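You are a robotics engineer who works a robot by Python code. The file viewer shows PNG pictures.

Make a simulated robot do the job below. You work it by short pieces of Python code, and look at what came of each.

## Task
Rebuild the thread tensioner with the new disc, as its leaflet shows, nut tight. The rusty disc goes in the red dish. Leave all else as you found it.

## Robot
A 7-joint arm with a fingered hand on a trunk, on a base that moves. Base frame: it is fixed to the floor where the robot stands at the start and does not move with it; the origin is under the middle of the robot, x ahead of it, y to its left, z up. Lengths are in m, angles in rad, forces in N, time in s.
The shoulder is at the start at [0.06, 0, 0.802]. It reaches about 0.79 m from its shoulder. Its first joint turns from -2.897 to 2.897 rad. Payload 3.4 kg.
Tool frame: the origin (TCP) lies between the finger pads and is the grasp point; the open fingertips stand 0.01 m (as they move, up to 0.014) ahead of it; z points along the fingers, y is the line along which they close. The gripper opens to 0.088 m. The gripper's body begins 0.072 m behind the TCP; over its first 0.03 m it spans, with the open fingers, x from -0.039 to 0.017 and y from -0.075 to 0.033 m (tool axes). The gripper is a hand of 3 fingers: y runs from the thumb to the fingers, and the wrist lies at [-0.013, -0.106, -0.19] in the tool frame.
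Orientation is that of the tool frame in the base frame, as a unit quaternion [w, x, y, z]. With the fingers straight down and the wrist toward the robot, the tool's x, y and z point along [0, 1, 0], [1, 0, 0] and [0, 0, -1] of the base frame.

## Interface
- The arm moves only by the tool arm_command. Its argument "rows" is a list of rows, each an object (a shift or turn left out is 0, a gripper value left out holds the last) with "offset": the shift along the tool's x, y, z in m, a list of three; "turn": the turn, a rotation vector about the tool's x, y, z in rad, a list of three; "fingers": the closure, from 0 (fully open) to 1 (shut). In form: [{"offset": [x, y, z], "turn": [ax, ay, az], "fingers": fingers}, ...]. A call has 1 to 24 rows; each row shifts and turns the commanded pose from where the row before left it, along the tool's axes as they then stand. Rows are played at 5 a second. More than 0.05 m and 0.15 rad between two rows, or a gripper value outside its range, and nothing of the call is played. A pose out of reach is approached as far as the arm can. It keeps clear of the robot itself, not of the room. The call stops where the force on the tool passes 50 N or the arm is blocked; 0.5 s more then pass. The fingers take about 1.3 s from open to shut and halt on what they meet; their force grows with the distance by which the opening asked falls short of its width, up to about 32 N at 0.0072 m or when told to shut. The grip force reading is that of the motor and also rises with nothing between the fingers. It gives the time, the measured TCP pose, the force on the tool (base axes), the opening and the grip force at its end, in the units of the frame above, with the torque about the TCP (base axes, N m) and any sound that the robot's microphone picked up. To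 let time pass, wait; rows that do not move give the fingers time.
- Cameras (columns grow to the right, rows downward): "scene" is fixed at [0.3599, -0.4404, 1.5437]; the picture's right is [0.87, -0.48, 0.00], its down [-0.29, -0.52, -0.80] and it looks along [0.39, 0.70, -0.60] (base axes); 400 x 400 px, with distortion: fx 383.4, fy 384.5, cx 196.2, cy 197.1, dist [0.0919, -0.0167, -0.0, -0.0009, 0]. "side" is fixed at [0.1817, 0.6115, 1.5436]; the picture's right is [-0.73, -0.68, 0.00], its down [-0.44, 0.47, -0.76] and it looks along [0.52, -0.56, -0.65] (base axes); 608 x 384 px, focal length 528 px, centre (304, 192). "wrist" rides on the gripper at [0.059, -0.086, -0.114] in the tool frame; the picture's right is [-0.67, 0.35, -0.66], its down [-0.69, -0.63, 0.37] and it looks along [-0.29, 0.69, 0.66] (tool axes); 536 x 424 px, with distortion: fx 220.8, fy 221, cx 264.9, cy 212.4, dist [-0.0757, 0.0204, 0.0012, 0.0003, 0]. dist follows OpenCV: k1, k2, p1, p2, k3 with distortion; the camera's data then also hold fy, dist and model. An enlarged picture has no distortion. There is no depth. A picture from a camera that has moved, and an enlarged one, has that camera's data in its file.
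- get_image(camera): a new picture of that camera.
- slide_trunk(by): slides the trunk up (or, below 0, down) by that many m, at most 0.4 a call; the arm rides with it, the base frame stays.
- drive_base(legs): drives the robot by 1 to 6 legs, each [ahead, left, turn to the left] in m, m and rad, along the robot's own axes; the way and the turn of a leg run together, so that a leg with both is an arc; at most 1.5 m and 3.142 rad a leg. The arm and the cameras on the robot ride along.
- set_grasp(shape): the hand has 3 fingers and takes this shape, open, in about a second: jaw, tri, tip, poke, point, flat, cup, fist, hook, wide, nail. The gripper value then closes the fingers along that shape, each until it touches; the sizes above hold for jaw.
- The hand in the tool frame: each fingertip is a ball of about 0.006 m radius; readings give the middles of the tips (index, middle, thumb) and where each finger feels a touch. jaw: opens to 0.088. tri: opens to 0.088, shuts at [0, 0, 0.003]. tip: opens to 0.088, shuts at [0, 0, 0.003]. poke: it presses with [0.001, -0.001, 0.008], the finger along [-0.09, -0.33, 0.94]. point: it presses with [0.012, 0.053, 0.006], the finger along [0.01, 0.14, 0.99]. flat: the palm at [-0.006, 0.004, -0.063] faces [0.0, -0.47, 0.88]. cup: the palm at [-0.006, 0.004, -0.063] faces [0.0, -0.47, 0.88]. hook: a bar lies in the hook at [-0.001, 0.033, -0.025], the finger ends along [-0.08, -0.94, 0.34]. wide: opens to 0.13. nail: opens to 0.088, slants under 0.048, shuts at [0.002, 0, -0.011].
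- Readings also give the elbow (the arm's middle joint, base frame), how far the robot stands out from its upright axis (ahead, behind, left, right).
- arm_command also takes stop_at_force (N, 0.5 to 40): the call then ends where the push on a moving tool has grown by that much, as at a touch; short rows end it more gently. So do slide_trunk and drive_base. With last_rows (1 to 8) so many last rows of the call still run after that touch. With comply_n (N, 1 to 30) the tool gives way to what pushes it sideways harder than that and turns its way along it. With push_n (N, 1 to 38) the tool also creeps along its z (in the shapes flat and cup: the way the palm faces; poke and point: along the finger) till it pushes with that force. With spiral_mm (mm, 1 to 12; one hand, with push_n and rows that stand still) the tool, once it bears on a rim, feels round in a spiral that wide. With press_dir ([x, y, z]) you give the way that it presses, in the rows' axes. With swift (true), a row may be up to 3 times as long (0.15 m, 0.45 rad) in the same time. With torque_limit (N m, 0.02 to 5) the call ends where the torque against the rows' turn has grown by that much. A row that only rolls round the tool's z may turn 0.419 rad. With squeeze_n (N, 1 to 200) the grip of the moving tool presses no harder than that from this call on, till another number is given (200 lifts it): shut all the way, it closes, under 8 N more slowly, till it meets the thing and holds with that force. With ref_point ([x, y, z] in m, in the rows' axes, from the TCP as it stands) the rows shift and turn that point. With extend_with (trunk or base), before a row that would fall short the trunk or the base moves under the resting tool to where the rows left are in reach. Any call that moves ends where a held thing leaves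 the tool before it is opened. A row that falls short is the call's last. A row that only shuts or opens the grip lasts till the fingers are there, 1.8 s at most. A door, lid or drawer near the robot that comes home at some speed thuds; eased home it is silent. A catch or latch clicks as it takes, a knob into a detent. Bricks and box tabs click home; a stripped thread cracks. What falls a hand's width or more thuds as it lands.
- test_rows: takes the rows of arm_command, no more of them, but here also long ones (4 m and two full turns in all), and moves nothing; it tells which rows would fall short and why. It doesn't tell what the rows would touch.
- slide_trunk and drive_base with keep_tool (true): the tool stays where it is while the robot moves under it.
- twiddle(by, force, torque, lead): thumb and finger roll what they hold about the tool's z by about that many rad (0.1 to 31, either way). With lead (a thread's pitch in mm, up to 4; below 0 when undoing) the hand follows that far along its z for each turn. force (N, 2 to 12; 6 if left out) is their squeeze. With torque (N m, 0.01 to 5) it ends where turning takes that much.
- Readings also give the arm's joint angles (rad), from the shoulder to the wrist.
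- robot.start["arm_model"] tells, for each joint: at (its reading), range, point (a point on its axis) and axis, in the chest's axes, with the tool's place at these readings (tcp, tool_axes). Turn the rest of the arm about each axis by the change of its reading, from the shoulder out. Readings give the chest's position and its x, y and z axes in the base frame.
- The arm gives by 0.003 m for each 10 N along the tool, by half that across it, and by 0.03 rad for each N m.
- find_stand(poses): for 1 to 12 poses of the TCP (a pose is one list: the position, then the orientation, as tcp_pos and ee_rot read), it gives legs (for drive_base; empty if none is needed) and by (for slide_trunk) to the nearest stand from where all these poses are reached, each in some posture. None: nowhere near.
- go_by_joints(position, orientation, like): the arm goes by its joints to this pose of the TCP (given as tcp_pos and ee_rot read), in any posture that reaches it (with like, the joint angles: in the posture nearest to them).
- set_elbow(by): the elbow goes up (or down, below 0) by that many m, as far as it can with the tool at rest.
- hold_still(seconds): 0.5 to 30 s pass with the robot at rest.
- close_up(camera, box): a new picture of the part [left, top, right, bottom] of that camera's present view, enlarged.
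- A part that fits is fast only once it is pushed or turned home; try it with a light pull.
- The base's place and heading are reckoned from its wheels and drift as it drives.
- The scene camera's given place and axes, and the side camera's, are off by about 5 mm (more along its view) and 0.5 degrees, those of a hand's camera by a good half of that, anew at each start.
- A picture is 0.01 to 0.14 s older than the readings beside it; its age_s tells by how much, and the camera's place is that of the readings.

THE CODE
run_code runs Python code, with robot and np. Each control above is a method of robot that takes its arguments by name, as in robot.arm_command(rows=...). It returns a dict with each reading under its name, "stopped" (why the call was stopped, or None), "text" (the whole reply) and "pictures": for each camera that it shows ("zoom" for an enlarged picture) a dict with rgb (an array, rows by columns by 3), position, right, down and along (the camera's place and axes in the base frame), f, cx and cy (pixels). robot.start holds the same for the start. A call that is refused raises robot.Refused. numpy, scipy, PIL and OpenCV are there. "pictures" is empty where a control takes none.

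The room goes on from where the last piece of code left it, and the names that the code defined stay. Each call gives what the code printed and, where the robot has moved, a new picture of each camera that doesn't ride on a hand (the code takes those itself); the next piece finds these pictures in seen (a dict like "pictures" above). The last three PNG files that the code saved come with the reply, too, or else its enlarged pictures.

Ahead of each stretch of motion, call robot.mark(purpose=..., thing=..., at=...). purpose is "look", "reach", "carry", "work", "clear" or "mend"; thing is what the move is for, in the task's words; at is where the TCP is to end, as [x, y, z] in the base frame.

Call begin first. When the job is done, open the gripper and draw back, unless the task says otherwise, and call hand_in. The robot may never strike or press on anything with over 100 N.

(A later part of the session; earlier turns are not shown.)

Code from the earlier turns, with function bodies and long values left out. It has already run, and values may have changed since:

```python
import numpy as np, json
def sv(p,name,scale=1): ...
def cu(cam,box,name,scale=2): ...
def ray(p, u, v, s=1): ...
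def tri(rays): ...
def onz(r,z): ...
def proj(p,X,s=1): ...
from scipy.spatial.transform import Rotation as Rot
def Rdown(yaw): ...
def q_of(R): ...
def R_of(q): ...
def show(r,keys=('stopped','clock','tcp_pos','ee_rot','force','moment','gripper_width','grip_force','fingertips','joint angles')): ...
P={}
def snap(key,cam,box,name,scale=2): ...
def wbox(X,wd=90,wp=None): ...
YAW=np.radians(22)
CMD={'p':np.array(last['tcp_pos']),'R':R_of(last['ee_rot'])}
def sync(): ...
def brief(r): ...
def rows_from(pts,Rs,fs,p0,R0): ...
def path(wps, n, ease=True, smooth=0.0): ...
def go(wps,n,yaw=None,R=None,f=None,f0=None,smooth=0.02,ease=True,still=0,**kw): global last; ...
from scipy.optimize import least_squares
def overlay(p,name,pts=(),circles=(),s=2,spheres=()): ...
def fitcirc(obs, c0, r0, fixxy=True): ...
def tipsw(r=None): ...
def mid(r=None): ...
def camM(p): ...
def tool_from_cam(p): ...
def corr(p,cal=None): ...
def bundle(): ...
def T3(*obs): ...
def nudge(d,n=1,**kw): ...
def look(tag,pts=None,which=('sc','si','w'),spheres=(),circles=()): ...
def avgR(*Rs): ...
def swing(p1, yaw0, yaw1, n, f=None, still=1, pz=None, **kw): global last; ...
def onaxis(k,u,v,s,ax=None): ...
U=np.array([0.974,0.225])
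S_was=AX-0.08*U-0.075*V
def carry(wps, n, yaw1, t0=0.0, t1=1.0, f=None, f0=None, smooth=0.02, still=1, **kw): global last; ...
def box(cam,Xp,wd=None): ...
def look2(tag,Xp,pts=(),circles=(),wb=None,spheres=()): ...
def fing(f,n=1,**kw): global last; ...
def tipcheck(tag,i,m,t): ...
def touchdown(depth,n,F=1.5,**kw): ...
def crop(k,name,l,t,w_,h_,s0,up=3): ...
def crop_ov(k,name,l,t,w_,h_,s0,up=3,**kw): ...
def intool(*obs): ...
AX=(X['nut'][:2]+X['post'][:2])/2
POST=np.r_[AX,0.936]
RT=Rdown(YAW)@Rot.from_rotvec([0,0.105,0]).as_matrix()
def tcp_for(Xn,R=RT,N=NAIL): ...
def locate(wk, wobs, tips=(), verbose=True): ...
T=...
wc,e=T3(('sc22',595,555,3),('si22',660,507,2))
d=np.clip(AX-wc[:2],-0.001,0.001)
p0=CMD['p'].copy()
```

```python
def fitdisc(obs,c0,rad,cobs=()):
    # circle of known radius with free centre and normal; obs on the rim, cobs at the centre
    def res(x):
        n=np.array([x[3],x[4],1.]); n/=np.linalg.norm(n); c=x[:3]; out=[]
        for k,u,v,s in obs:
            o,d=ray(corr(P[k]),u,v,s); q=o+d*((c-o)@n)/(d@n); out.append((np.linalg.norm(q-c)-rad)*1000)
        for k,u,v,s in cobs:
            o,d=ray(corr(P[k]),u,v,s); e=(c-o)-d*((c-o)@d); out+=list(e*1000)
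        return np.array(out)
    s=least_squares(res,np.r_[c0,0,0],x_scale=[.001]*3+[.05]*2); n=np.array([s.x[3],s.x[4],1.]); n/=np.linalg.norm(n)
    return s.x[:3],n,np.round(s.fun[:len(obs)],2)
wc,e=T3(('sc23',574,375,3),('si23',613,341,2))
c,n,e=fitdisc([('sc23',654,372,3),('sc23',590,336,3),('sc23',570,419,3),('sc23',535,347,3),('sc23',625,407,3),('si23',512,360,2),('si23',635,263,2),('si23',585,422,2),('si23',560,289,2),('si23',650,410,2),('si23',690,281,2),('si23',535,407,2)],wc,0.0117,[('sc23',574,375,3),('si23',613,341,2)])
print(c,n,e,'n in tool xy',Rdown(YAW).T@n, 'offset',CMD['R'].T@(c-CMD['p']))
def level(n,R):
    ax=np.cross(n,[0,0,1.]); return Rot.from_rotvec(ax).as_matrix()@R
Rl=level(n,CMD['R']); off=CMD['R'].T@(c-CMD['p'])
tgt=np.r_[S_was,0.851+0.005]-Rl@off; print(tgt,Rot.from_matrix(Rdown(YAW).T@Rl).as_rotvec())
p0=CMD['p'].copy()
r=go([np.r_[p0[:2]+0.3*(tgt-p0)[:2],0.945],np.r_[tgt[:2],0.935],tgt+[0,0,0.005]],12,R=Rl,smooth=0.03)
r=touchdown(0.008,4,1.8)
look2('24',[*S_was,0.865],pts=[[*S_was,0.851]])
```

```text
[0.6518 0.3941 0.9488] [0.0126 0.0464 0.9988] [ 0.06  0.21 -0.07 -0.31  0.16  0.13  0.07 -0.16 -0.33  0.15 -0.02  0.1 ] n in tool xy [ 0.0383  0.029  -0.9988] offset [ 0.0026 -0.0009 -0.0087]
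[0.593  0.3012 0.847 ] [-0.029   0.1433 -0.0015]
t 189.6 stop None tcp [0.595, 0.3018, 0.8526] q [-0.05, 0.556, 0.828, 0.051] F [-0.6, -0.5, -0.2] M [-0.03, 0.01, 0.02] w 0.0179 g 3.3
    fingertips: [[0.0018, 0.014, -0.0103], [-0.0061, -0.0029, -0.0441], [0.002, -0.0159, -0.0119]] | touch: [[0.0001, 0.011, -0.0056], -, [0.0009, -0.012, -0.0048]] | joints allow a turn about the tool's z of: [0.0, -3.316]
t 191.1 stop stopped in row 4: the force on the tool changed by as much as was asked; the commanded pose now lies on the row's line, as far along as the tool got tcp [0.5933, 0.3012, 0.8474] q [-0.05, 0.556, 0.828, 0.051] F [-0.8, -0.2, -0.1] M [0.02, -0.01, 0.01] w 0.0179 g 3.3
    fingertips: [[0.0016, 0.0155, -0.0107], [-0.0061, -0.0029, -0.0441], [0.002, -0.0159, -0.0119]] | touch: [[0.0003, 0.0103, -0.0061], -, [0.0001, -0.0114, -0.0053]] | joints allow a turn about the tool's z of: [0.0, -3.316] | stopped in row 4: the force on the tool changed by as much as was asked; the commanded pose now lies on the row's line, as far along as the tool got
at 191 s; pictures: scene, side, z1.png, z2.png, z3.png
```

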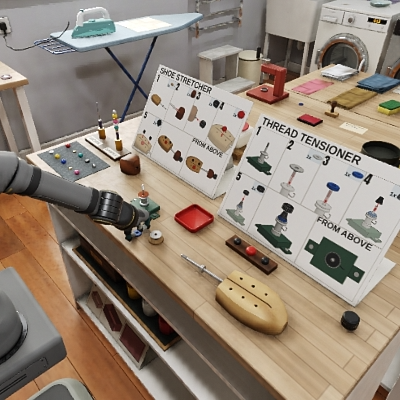

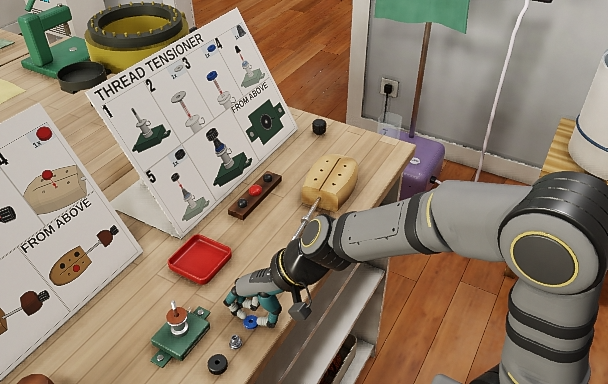

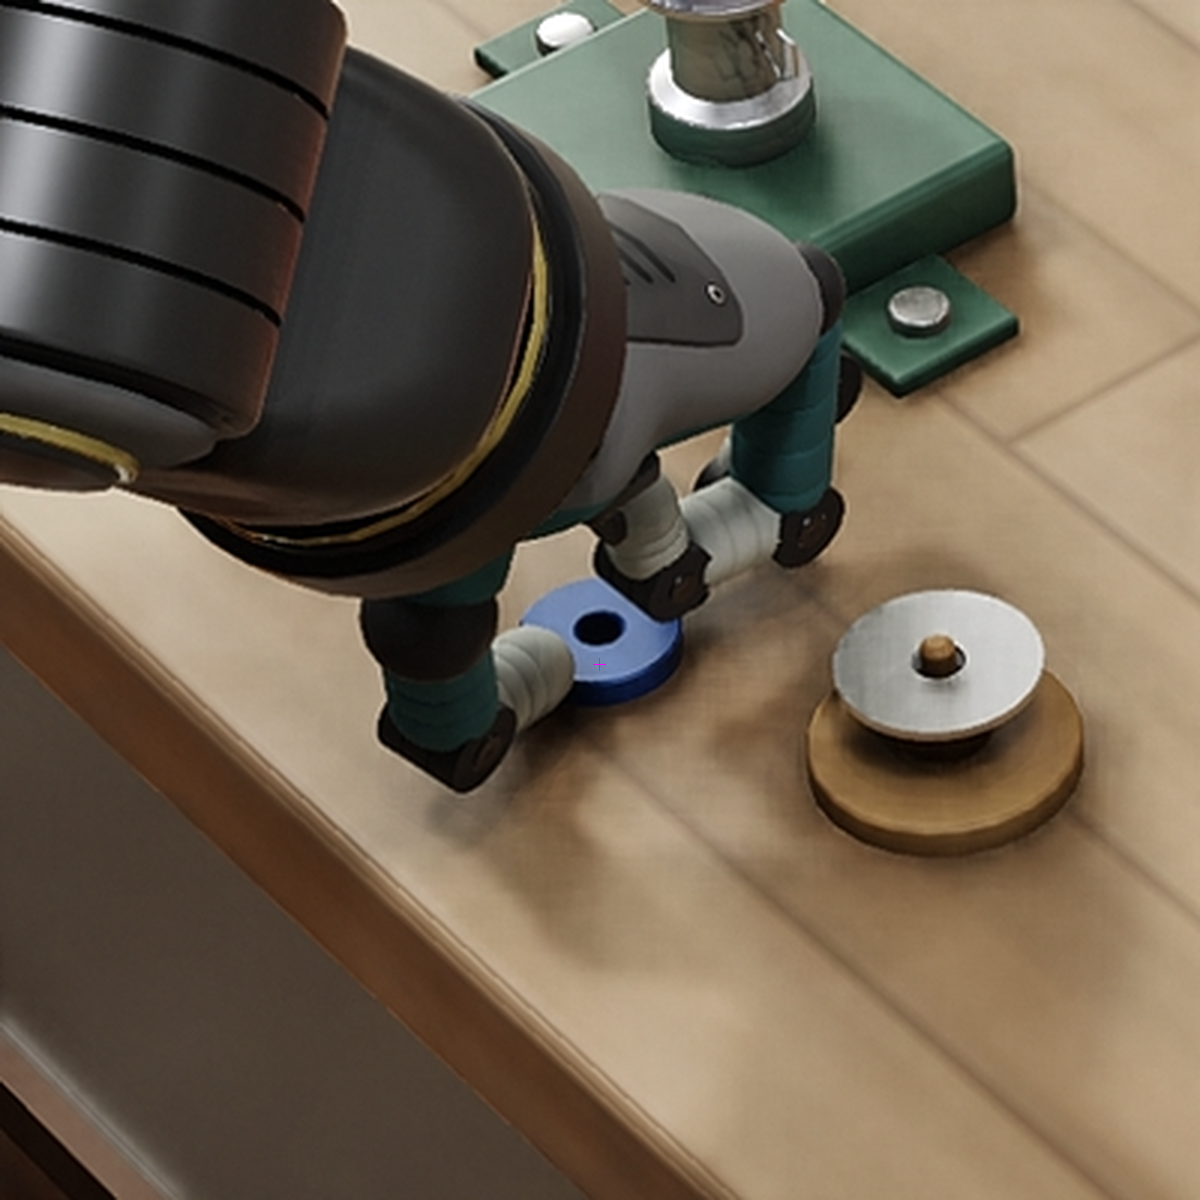

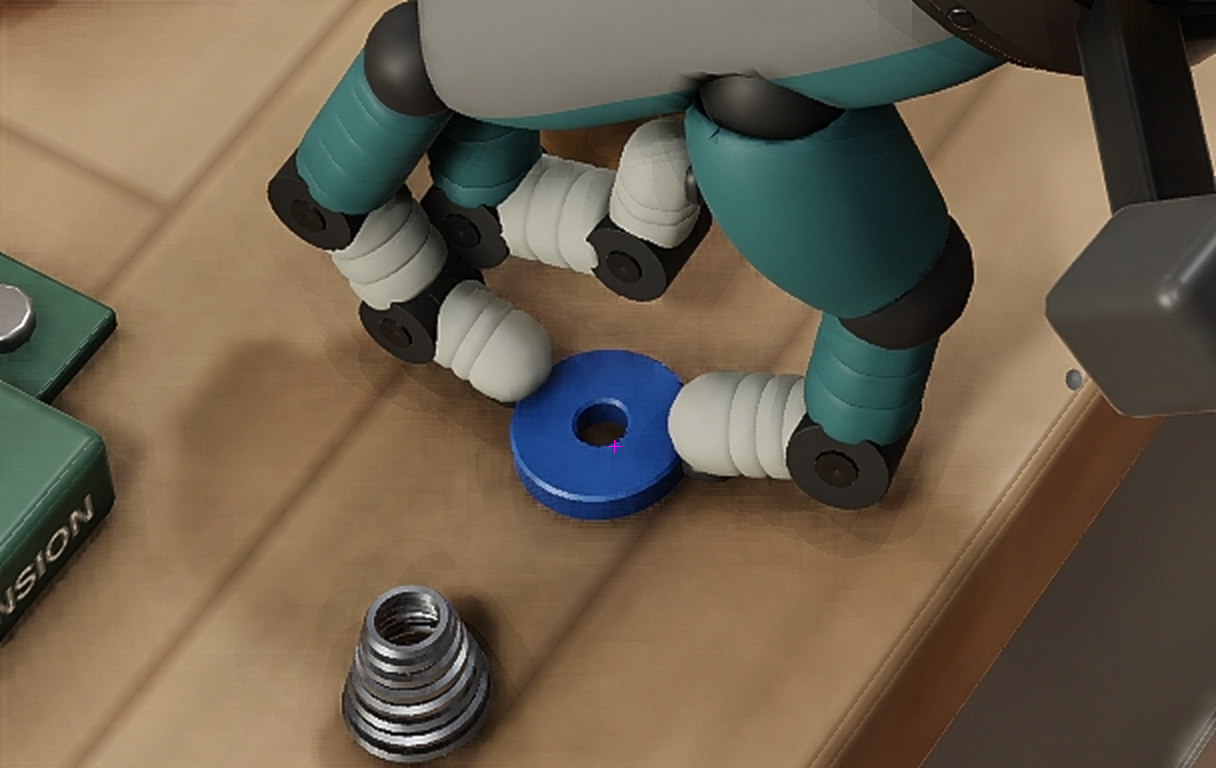

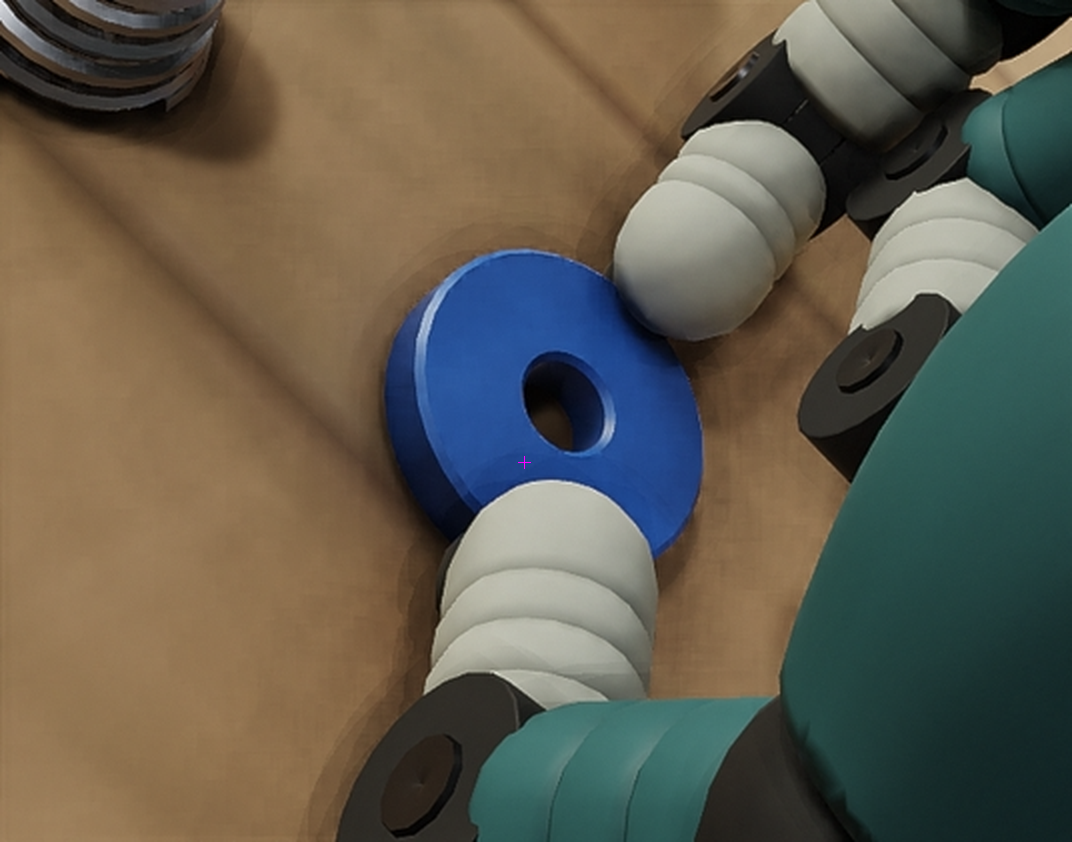

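```python
print('washer',T3(('sc24',598,626,3),('si24',601,422,2)))
print('spring',T3(('sc18',305,1117,3),('si24',409,616,2)))
c,n,e=fitdisc([('sc23',506,625,3),('sc23',700,617,3),('sc23',604,678,3),('sc23',650,566,3),('sc23',550,572,3),('si23',558,590,2),('si23',805,545,2),('si23',650,669,2),('si23',715,469,2),('si23',600,510,2),('si23',760,630,2)],np.r_[AX,0.904],0.015)
print('rusty',c,n,e); RUST=c
robot.mark(purpose='clear',thing='blue washer',at=[*S_was,0.87])
fing(0.62)
NAIL=np.array([0.0012,-0.0007,-0.0046])
tgt=tcp_for(np.r_[(AX+RUST[:2])/2,0.9000],RT,NAIL); print(tgt)
robot.mark(purpose='reach',thing='rusty disc',at=list(tgt))
p0=CMD['p'].copy()
r=go([np.r_[p0[:2],0.945],np.r_[tgt[:2],0.945],tgt+[0,0,0.012]],13,R=RT,f=0.59,smooth=0.022)
r=go([tgt],3,still=1,stop_at_force=4)
look('25',pts=[POST])
```

```text
washer (array([0.5922, 0.3033, 0.8571]), array([0.18, 0.18]))
spring (array([0.5807, 0.3447, 0.8689]), array([0.09, 0.09]))
rusty [0.6517 0.3928 0.9044] [ 0.0123 -0.012   0.9999] [-0.3   0.02  0.05  0.08  0.17 -0.07  0.07  0.3   0.19 -0.31 -0.14]
t 192.2 stop None tcp [0.5934, 0.3012, 0.8474] q [-0.05, 0.556, 0.828, 0.051] F [-0.2, -0.7, -0.1] M [0.02, -0.01, 0.0] w 0.0325 g 0.1
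    mean force: [-0.11, 0.08, -0.12] | fingertips: [[0.0014, 0.0218, -0.01], [-0.0064, -0.0032, -0.04], [0.0013, -0.0235, -0.0117]] | joints allow a turn about the tool's z of: [0.0, -3.316]
[0.653  0.3925 0.8953]
t 195.4 stop None tcp [0.652, 0.3936, 0.9083] q [-0.043, 0.557, 0.829, 0.03] F [-0.9, 0.5, -0.4] M [0.02, 0.03, -0.02] w 0.0366 g 0.1
    fingertips: [[0.0007, 0.0242, -0.0104], [-0.0064, -0.0032, -0.04], [0.0012, -0.025, -0.0121]] | joints allow a turn about the tool's z of: [2.269, -2.094]
t 196.5 stop None tcp [0.6535, 0.3905, 0.8957] q [-0.043, 0.557, 0.829, 0.03] F [-0.3, -0.9, -0.1] M [0.01, 0.02, 0.05] w 0.0366 g 0.1
    fingertips: [[0.0007, 0.0242, -0.0104], [-0.0064, -0.0032, -0.04], [0.0012, -0.025, -0.0121]] | joints allow a turn about the tool's z of: [0.0, -2.094]
at 196 s; pictures: scene, side, z1.png, z2.png, z3.png
```

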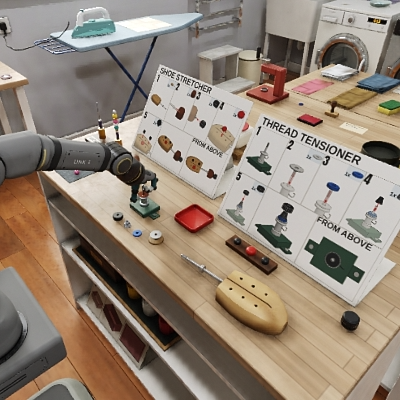

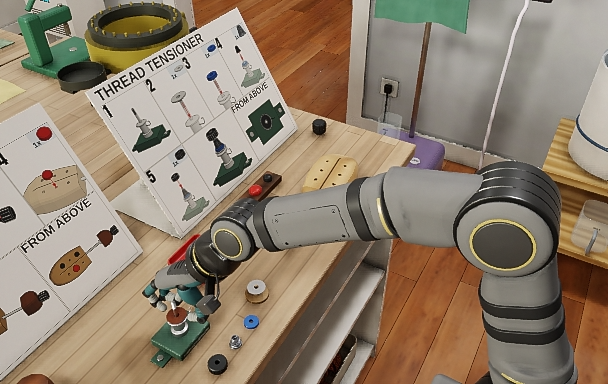

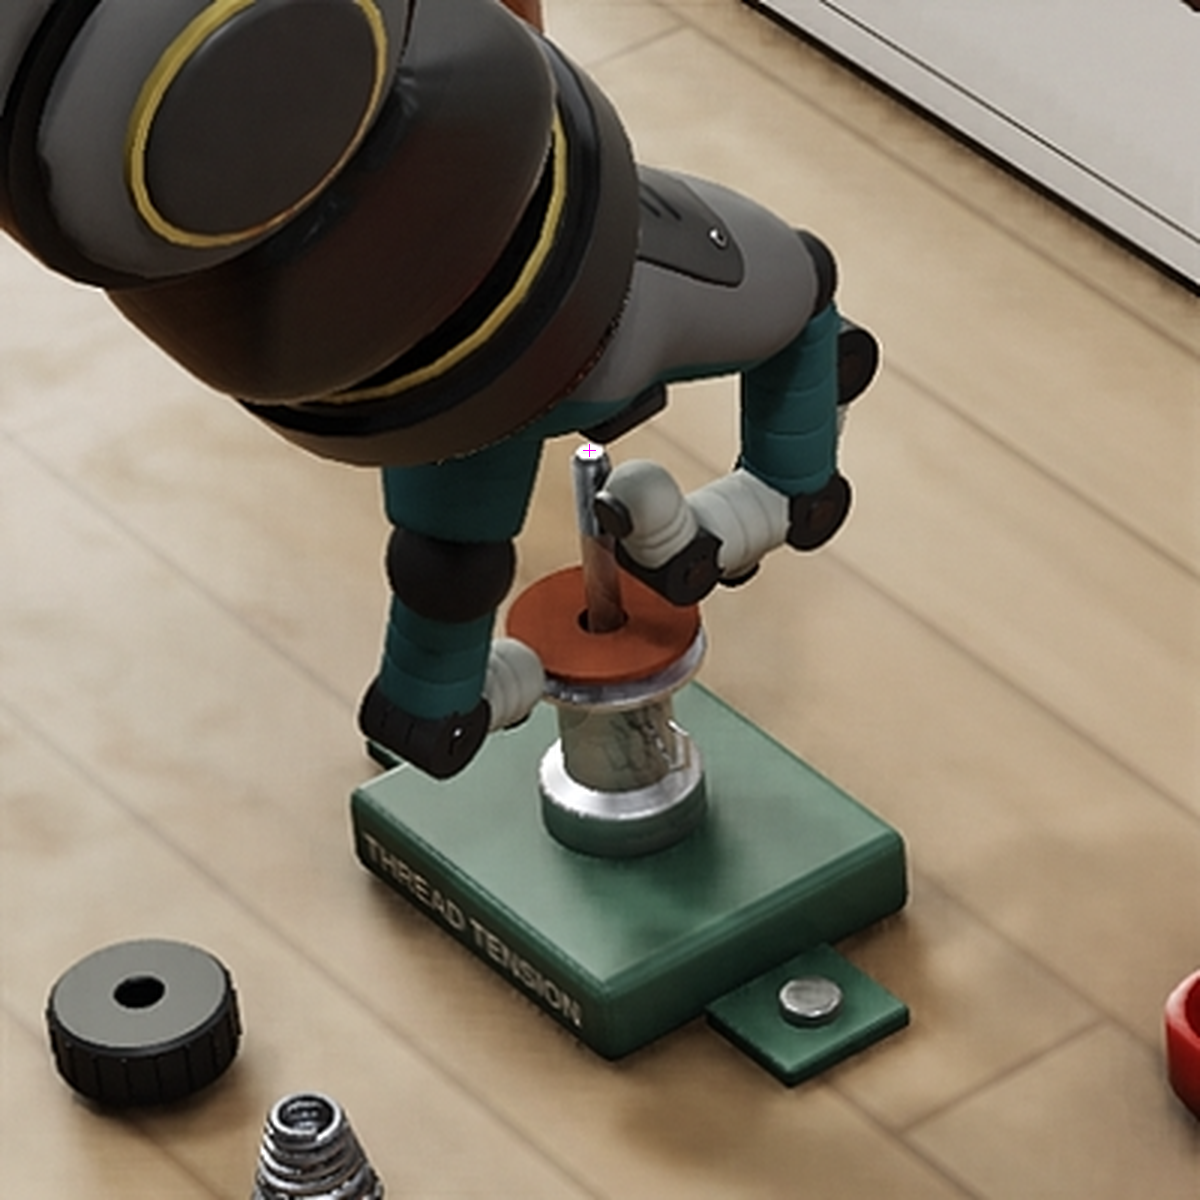

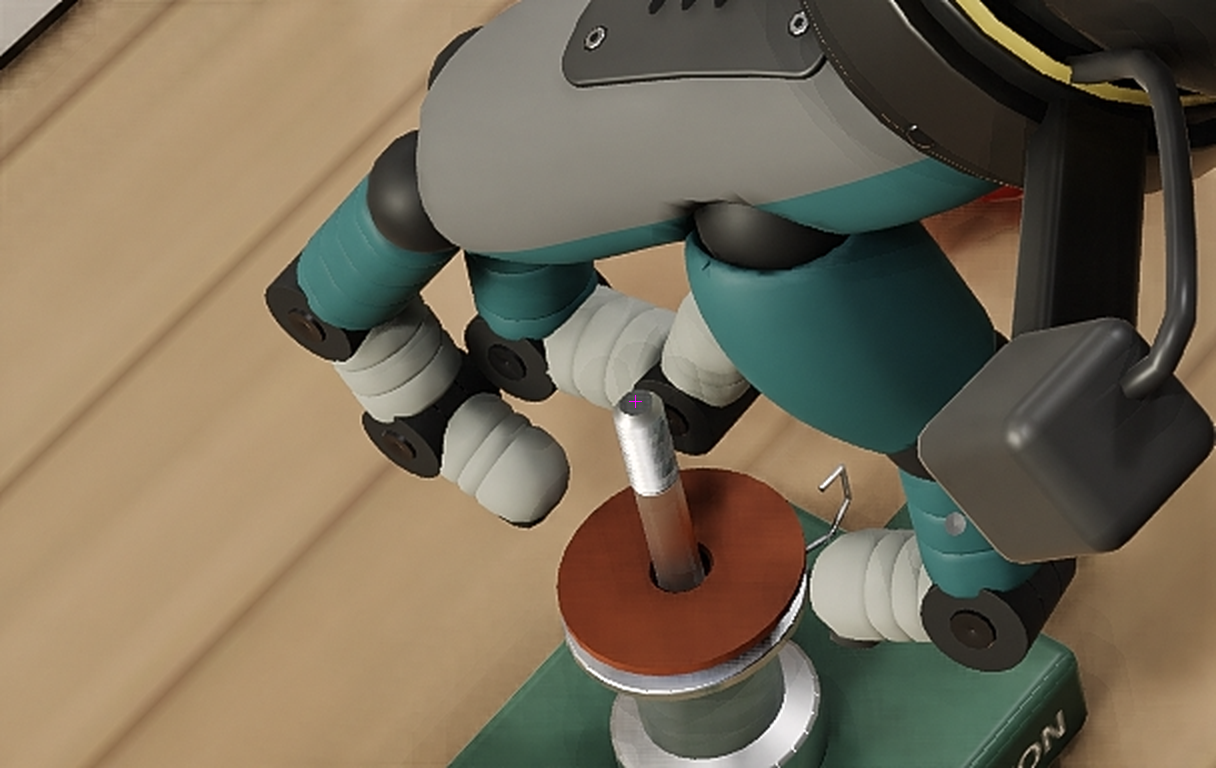

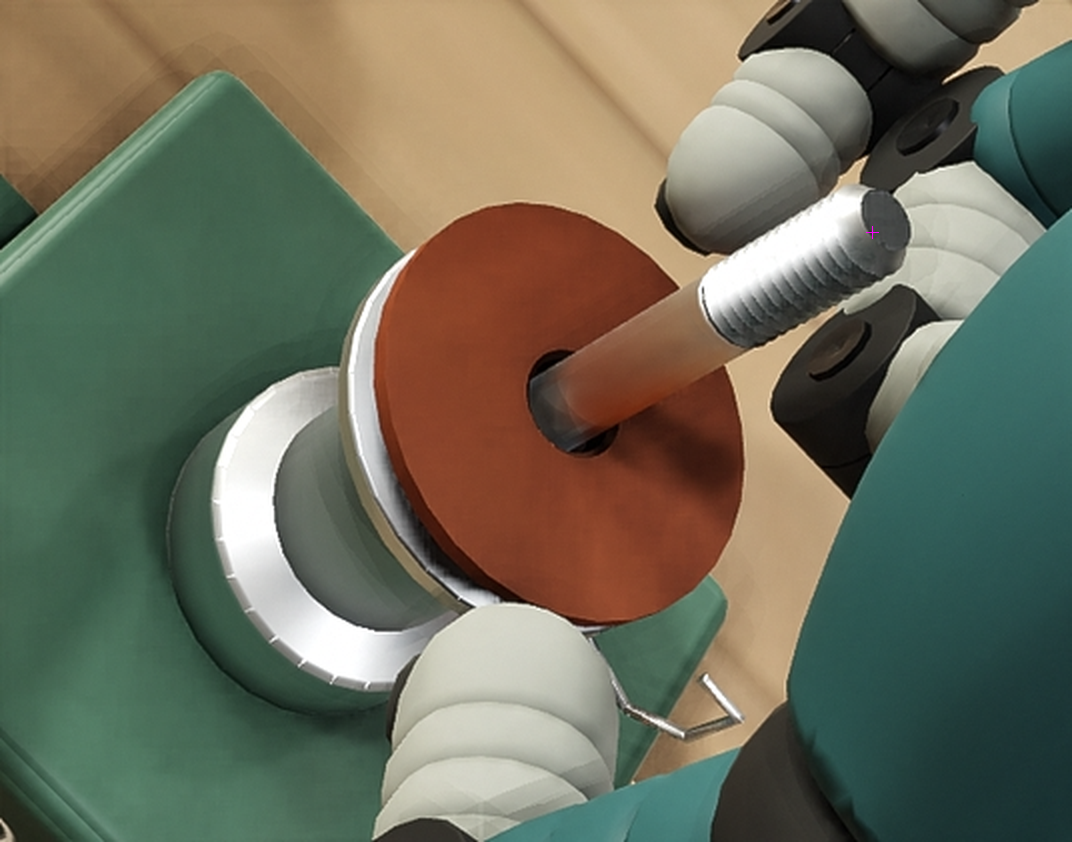

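```python
T,R,tp=locate('w25',[(POST,885,218),(RUST,573,403)],[('sc25',2,505,677,3),('si25',2,862,581,2),('si25',0,521,473,2),('w25',0,744,178,2),('w25',2,504,713,2),('sc25',1,645,498,3)])
print('nail',T+R@NAIL,'rust rel',1000*Rdown(YAW).T@(RUST-np.r_[AX,RUST[2]]))
c=np.r_[AX,0.899]
print('fixed rim top',fitcirc([('w25',349,380,2),('w25',372,480,2),('w25',420,557,2),('w25',385,285,2),('w25',465,600,2)],c,0.015))
print('fixed rim bot',fitcirc([('w25',339,385,2),('w25',362,484,2),('w25',410,562,2),('w25',455,606,2)],c,0.015))
crop('w25','z1.png',320,330,330,330,2)
for k,(u,v) in dict(rust_top=(386,380),rust_bot=(375,384),fix_top=(349,390),fix_bot=(340,394)).items():
    o,d=ray(corr(P['w25']),u,v,2); cc=RUST[:2] if 'rust' in k else AX
    a=d[:2]@d[:2]; b=2*d[:2]@(o[:2]-cc); c_=(o[:2]-cc)@(o[:2]-cc)-0.015**2; t=(-b-np.sqrt(b*b-4*a*c_))/(2*a); print(k,(o+t*d)[2])
```

```text
true tcp [0.6537 0.3904 0.8955] cmd [0.653  0.3925 0.8953] diff [ 0.8 -2.1  0.2] cost 6.0
  tip 0 [0.6767 0.3989 0.9066] rel axis [-3.6 24.7]
  tip 1 [0.6553 0.3793 0.9346] rel axis [-13.7  -2.5]
  tip 2 [0.6307 0.3806 0.9082] rel axis [ -3.3 -24.8]
nail [0.6528 0.3908 0.9002] rust rel [ 0.2154 -0.7062  0.    ]
fixed rim top (array([0.8987, 0.0145]), array([ 0.23, -0.13, -0.13, -0.09,  0.12]))
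fixed rim bot (array([0.9009, 0.0167]), array([ 0.02,  0.03, -0.03, -0.02]))
rust_top 0.9048096567475801
rust_bot 0.9034367876613223
fix_top 0.8991553418354398
fix_bot 0.8979428221745284
at 196 s; pictures: z1.png
```

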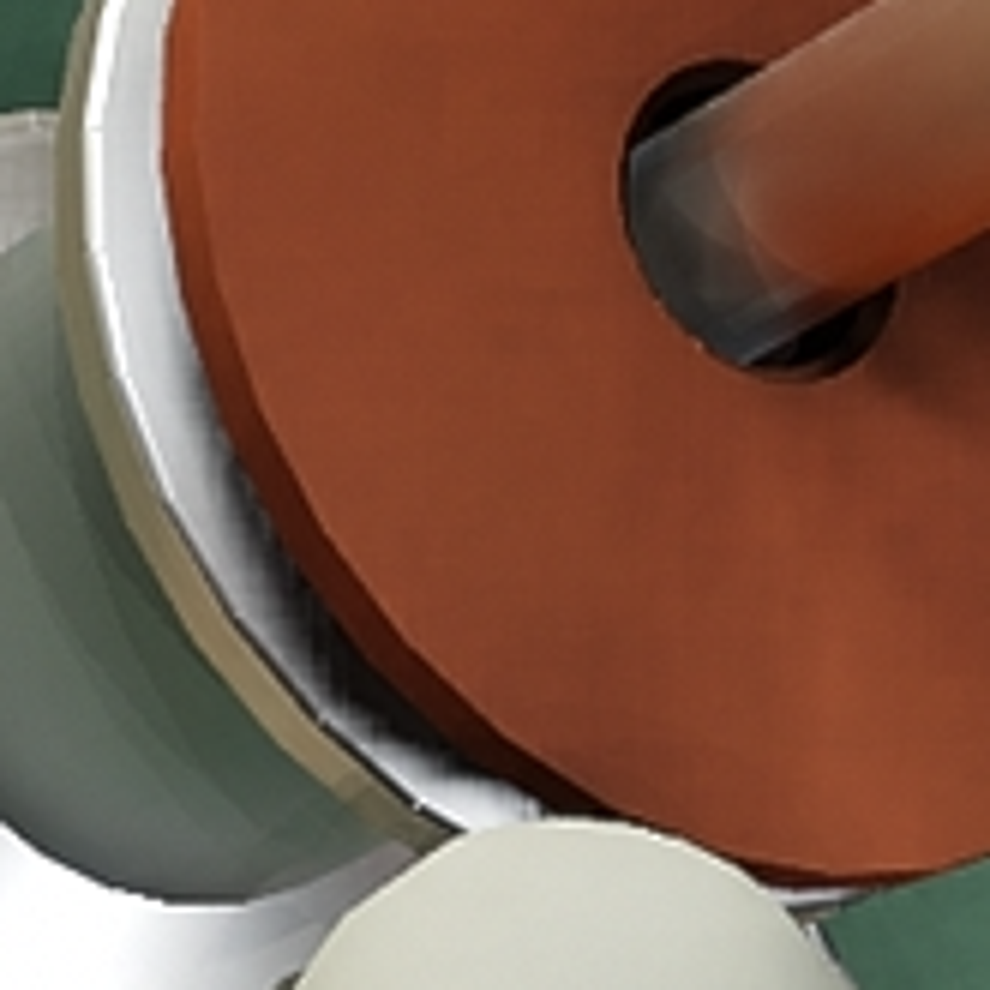

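```python
CMD['p']=T.copy()
r=go([T+[-0.0009,0.0020,-0.0002]],1,f=0.63,squeeze_n=5)
r=fing(1.0,2,squeeze_n=5)
if r['text'].count('touch'):
    robot.mark(purpose='carry',thing='rusty disc (to the red dish)',at=[0.748,0.281,0.852])
    r=nudge([0,0,0.008],3,stop_at_force=4)
look('26',pts=[POST])
```

```text
t 197.2 stop None tcp [0.6535, 0.3933, 0.8964] q [-0.043, 0.557, 0.829, 0.03] F [0.3, -0.4, -0.3] M [0.02, -0.02, 0.0] w 0.0318 g 0.1
    fingertips: [[0.0007, 0.0218, -0.0101], [-0.0064, -0.0032, -0.04], [0.0016, -0.0237, -0.0117]] | joints allow a turn about the tool's z of: [0.0, -2.094]
t 198.5 stop None tcp [0.654, 0.3942, 0.8963] q [-0.043, 0.557, 0.829, 0.03] F [-0.6, -1.6, 2.3] M [0.03, -0.01, 0.04] w 0.0238 g 4.6
    mean force: [0.15, -0.22, 1.48] | fingertips: [[0.0016, 0.0164, -0.0106], [-0.0071, -0.003, -0.046], [0.0012, -0.02, -0.0133]] | touch: [[0.0005, 0.0132, -0.0075], -, [0.0001, -0.0154, -0.007]] | joints allow a turn about the tool's z of: [0.0, -2.094]
t 199.6 stop None tcp [0.6532, 0.3938, 0.9041] q [-0.044, 0.557, 0.829, 0.03] F [0.5, -1.3, -1.0] M [0.02, 0.02, -0.02] w 0.0229 g 5.1
    fingertips: [[0.0013, 0.0172, -0.0099], [-0.0067, -0.0019, -0.0485], [0.0013, -0.0187, -0.0105]] | touch: [[0.0008, 0.0133, -0.0061], -, [0.0002, -0.0155, -0.0055]] | joints allow a turn about the tool's z of: [2.269, -2.094]
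at 200 s; pictures: scene, side, z1.png, z2.png, z3.png
```

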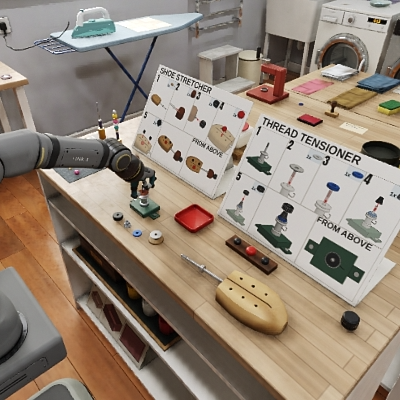

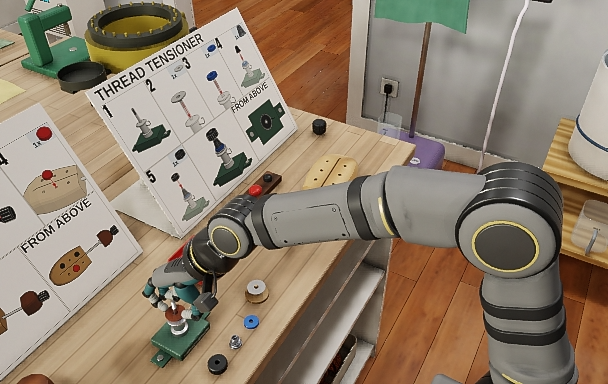

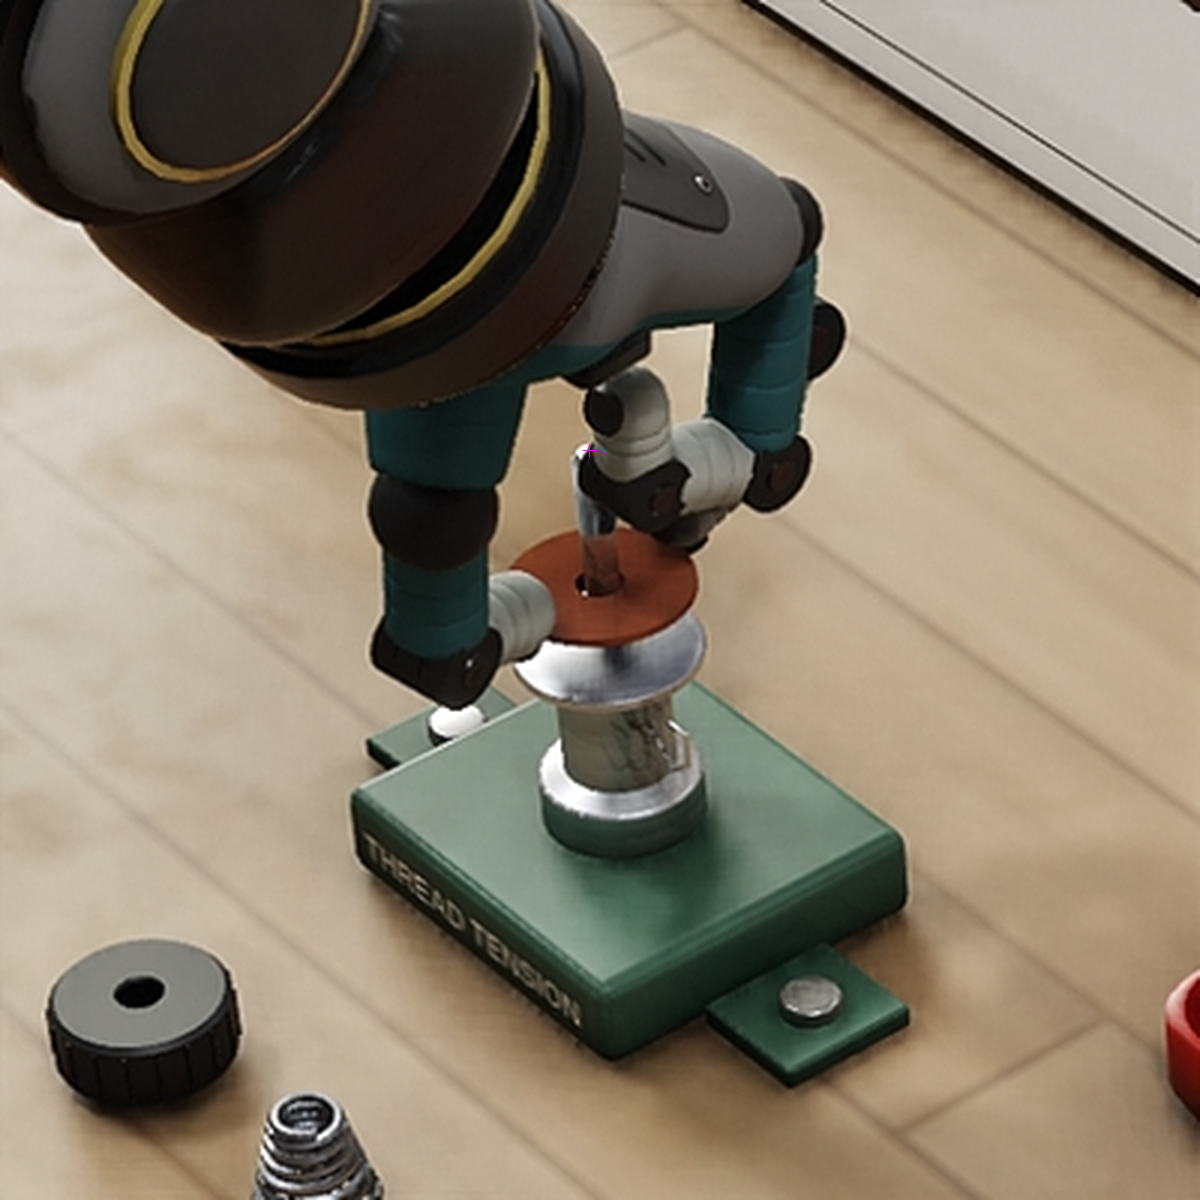

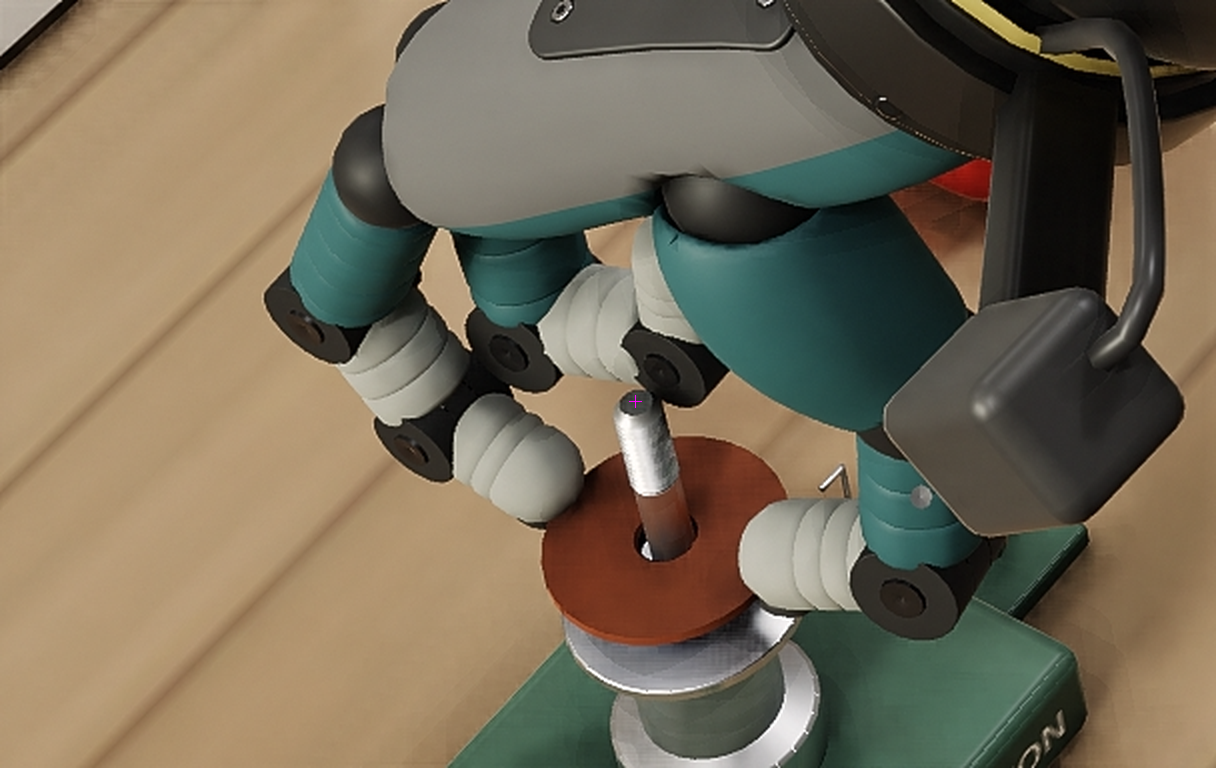

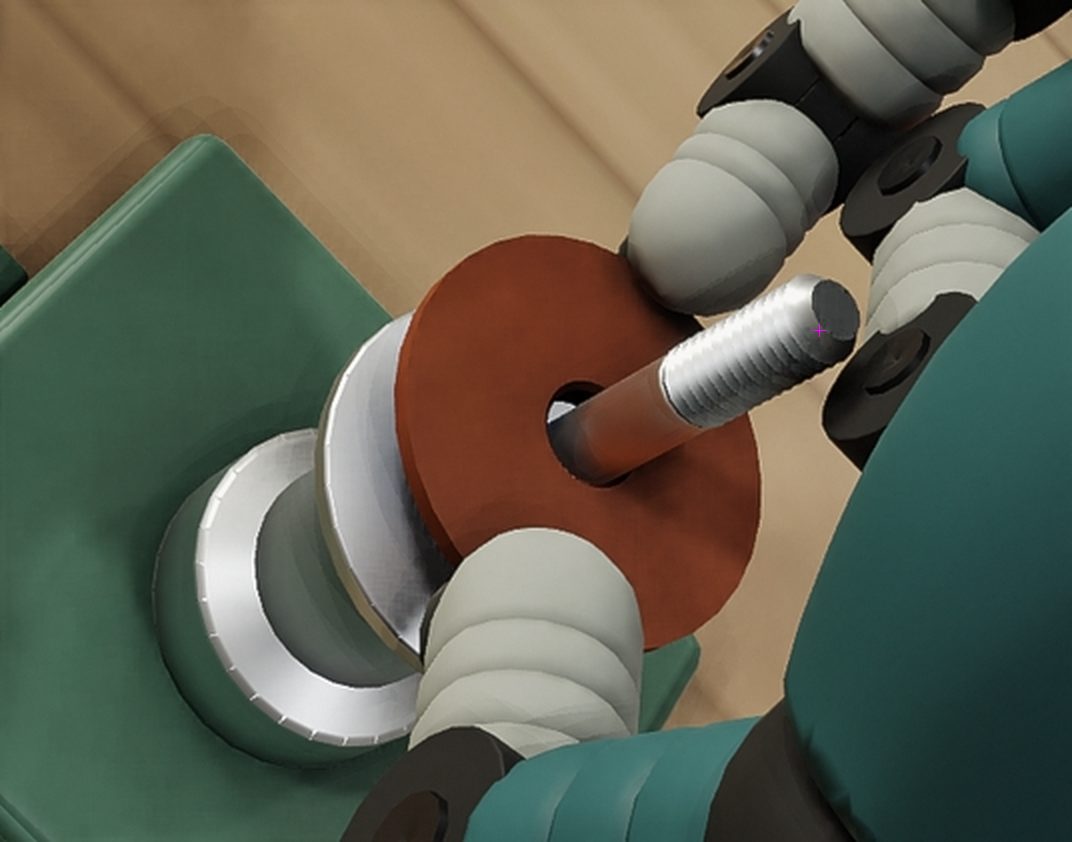

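```python
dc,e=T3(('sc26',600,584,3),('si26',666,537,2)); print(dc,e,1000*(dc[:2]-AX))
DC=np.array([0.748,0.281,0.86])
snap('scD','scene',box('scene',DC),'z1.png',3); snap('siD','side',box('side',DC),'z2.png')
print(box('side',DC))
```

```text
[0.6522 0.3935 0.9105] [0.05 0.05] [-0.2257  0.6252]
[150, 230, 251, 294]
at 200 s; pictures: z1.png, z2.png
```

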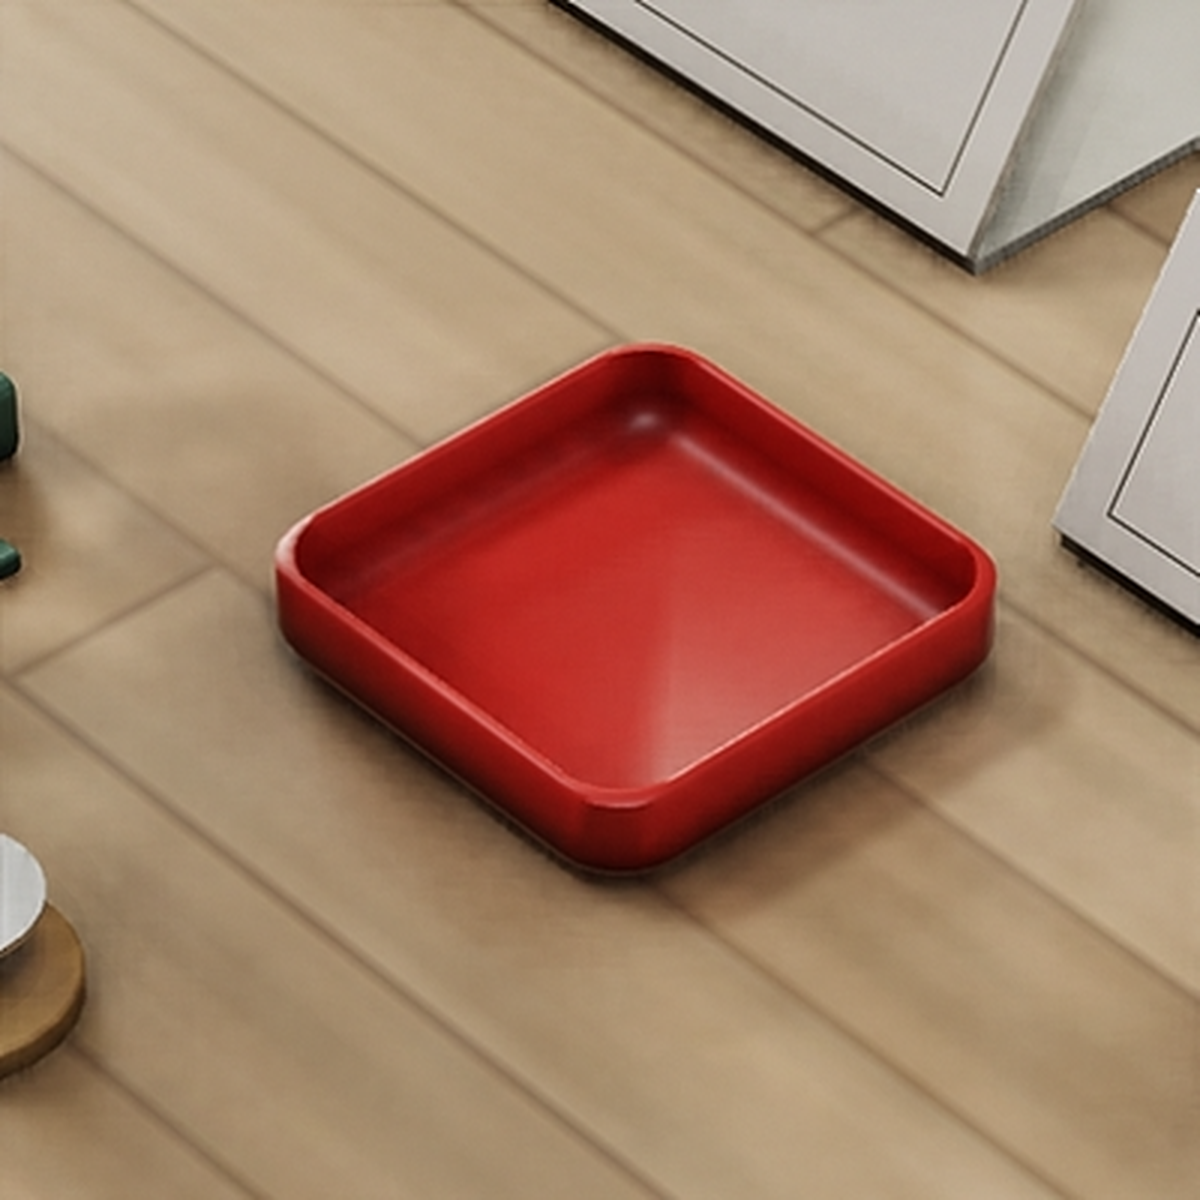

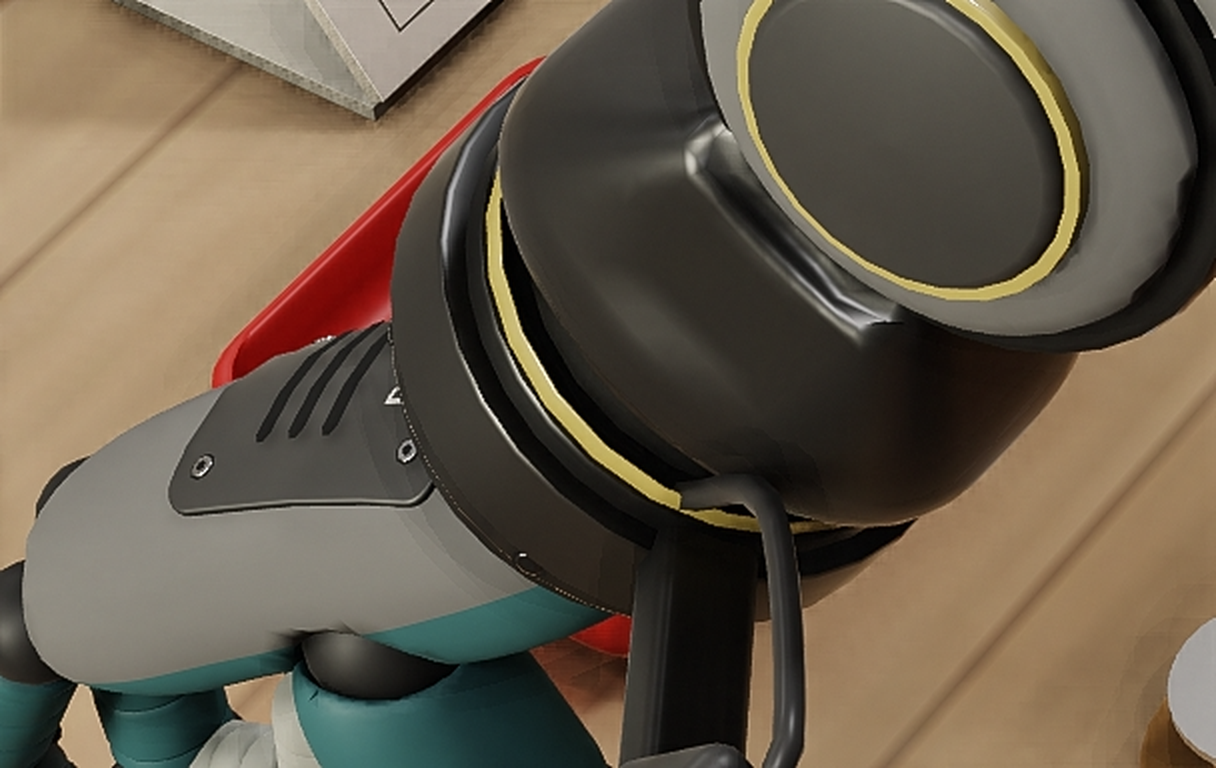

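```python
cs=[T3(('scD',a,b,3),('w1r',c_,d_,2)) for a,b,c_,d_ in [(652,347,562,145),(987,567,868,435),(612,797,690,752),(286,551,343,440)]]
for q,e in cs: print(q,e)
C4=np.array([q for q,e in cs]); DISH=C4.mean(0); print(DISH,[np.linalg.norm(C4[i]-C4[i-1]) for i in range(4)],np.linalg.norm(C4[0]-C4[2]),np.degrees(np.arctan2(*(C4[0]-C4[2])[[1,0]])),np.degrees(np.arctan2(*(C4[1]-C4[3])[[1,0]])))
a=onz(ray(corr(P['scD']),450,695,3),DISH[2]); b=onz(ray(corr(P['scD']),830,448,3),DISH[2]); print('inner width',abs((b-a)[:2]@U))
# the hand's low parts, as now bent
T,R,tp=locate('w26',[(POST,835,310),(dc,591,434)],[('sc26',2,517,609,3),('si26',2,791,552,2),('si26',0,536,477,2),('w26',0,705,240,2)],verbose=False)
print('thumb knuckle cap',intool(('si26',903,598,2),('w26',410,840,2)),'index dip cap',intool(('si26',408,448,2),('w26',748,52,2)))
print('disc in tool',R.T@(dc-T))
```

```text
[0.7791 0.3232 0.8682] [0.04 0.04]
[0.7945 0.2473 0.8715] [0.9 0.9]
[0.7221 0.2315 0.87  ] [0.27 0.27]
[0.7071 0.3071 0.8679] [0.79 0.79]
[0.7507 0.2773 0.8694] [np.float64(0.0737990673032883), np.float64(0.07750164504131131), np.float64(0.0741113481616549), np.float64(0.07707756632898596)] 0.10800250211165068 58.129357956336065 -34.36671761576768
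inner width 0.08163708612546673
thumb knuckle cap (array([  6.1, -38. , -17.9]), array([0.05, 0.05])) index dip cap (array([  6.2,  31.9, -14.3]), array([0.08, 0.08]))
disc in tool [ 0.0004 -0.0003 -0.0066]
at 200 s; pictures: none, as the robot has not moved
```

```python
def Rtilt(yaw,th=0.105): return Rdown(yaw)@Rot.from_rotvec([0,th,0]).as_matrix()
p0=CMD['p'].copy(); d=np.array([0.0002,-0.0006])
r=go([p0+np.r_[d,0.004],p0+np.r_[d,0.034]],6,smooth=0.002)
if not r['stopped'] and 'touch' in r['text']:
    RD=Rtilt(np.radians(58),0.07)
    tgt=np.r_[DISH[:2],0.880]+0.0012*RD[:,1]-RD@np.array([0.0004,0,-0.0066]); print(tgt)
    p0=CMD['p'].copy()
    r=go([np.r_[p0[:2]+0.25*(tgt-p0)[:2],0.946],np.r_[tgt[:2],0.93],tgt],12,R=RD,smooth=0.03,still=1)
look2('27',[*DISH[:2],0.875],pts=[[*DISH[:2],0.869]],wb=[170,170,350,312])
```

```text
t 201.1 stop None tcp [0.651, 0.3944, 0.9381] q [-0.043, 0.557, 0.829, 0.03] F [-0.2, -0.1, 0.4] M [0.0, 0.0, 0.04] w 0.0229 g 5.2
    fingertips: [[0.0013, 0.0172, -0.0099], [-0.0067, -0.0019, -0.0485], [0.0022, -0.0186, -0.0099]] | touch: [[0.0013, 0.0139, -0.0051], -, [0.0009, -0.0151, -0.0061]] | joints allow a turn about the tool's z of: [2.094, -2.094]
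[0.7513 0.2783 0.8734]
t 203.9 stop None tcp [0.7533, 0.2816, 0.8729] q [-0.033, 0.274, 0.961, 0.011] F [0.9, -0.9, -0.4] M [0.03, -0.02, 0.0] w 0.0229 g 4.9
    fingertips: [[0.0013, 0.0172, -0.0099], [-0.0067, -0.0019, -0.0485], [0.0022, -0.0186, -0.0099]] | touch: [[0.0017, 0.0137, -0.0056], -, [0.0008, -0.0154, -0.0058]] | joints allow a turn about the tool's z of: [2.443, -0.524]
at 204 s; pictures: scene, side, z1.png, z2.png, z3.png
```

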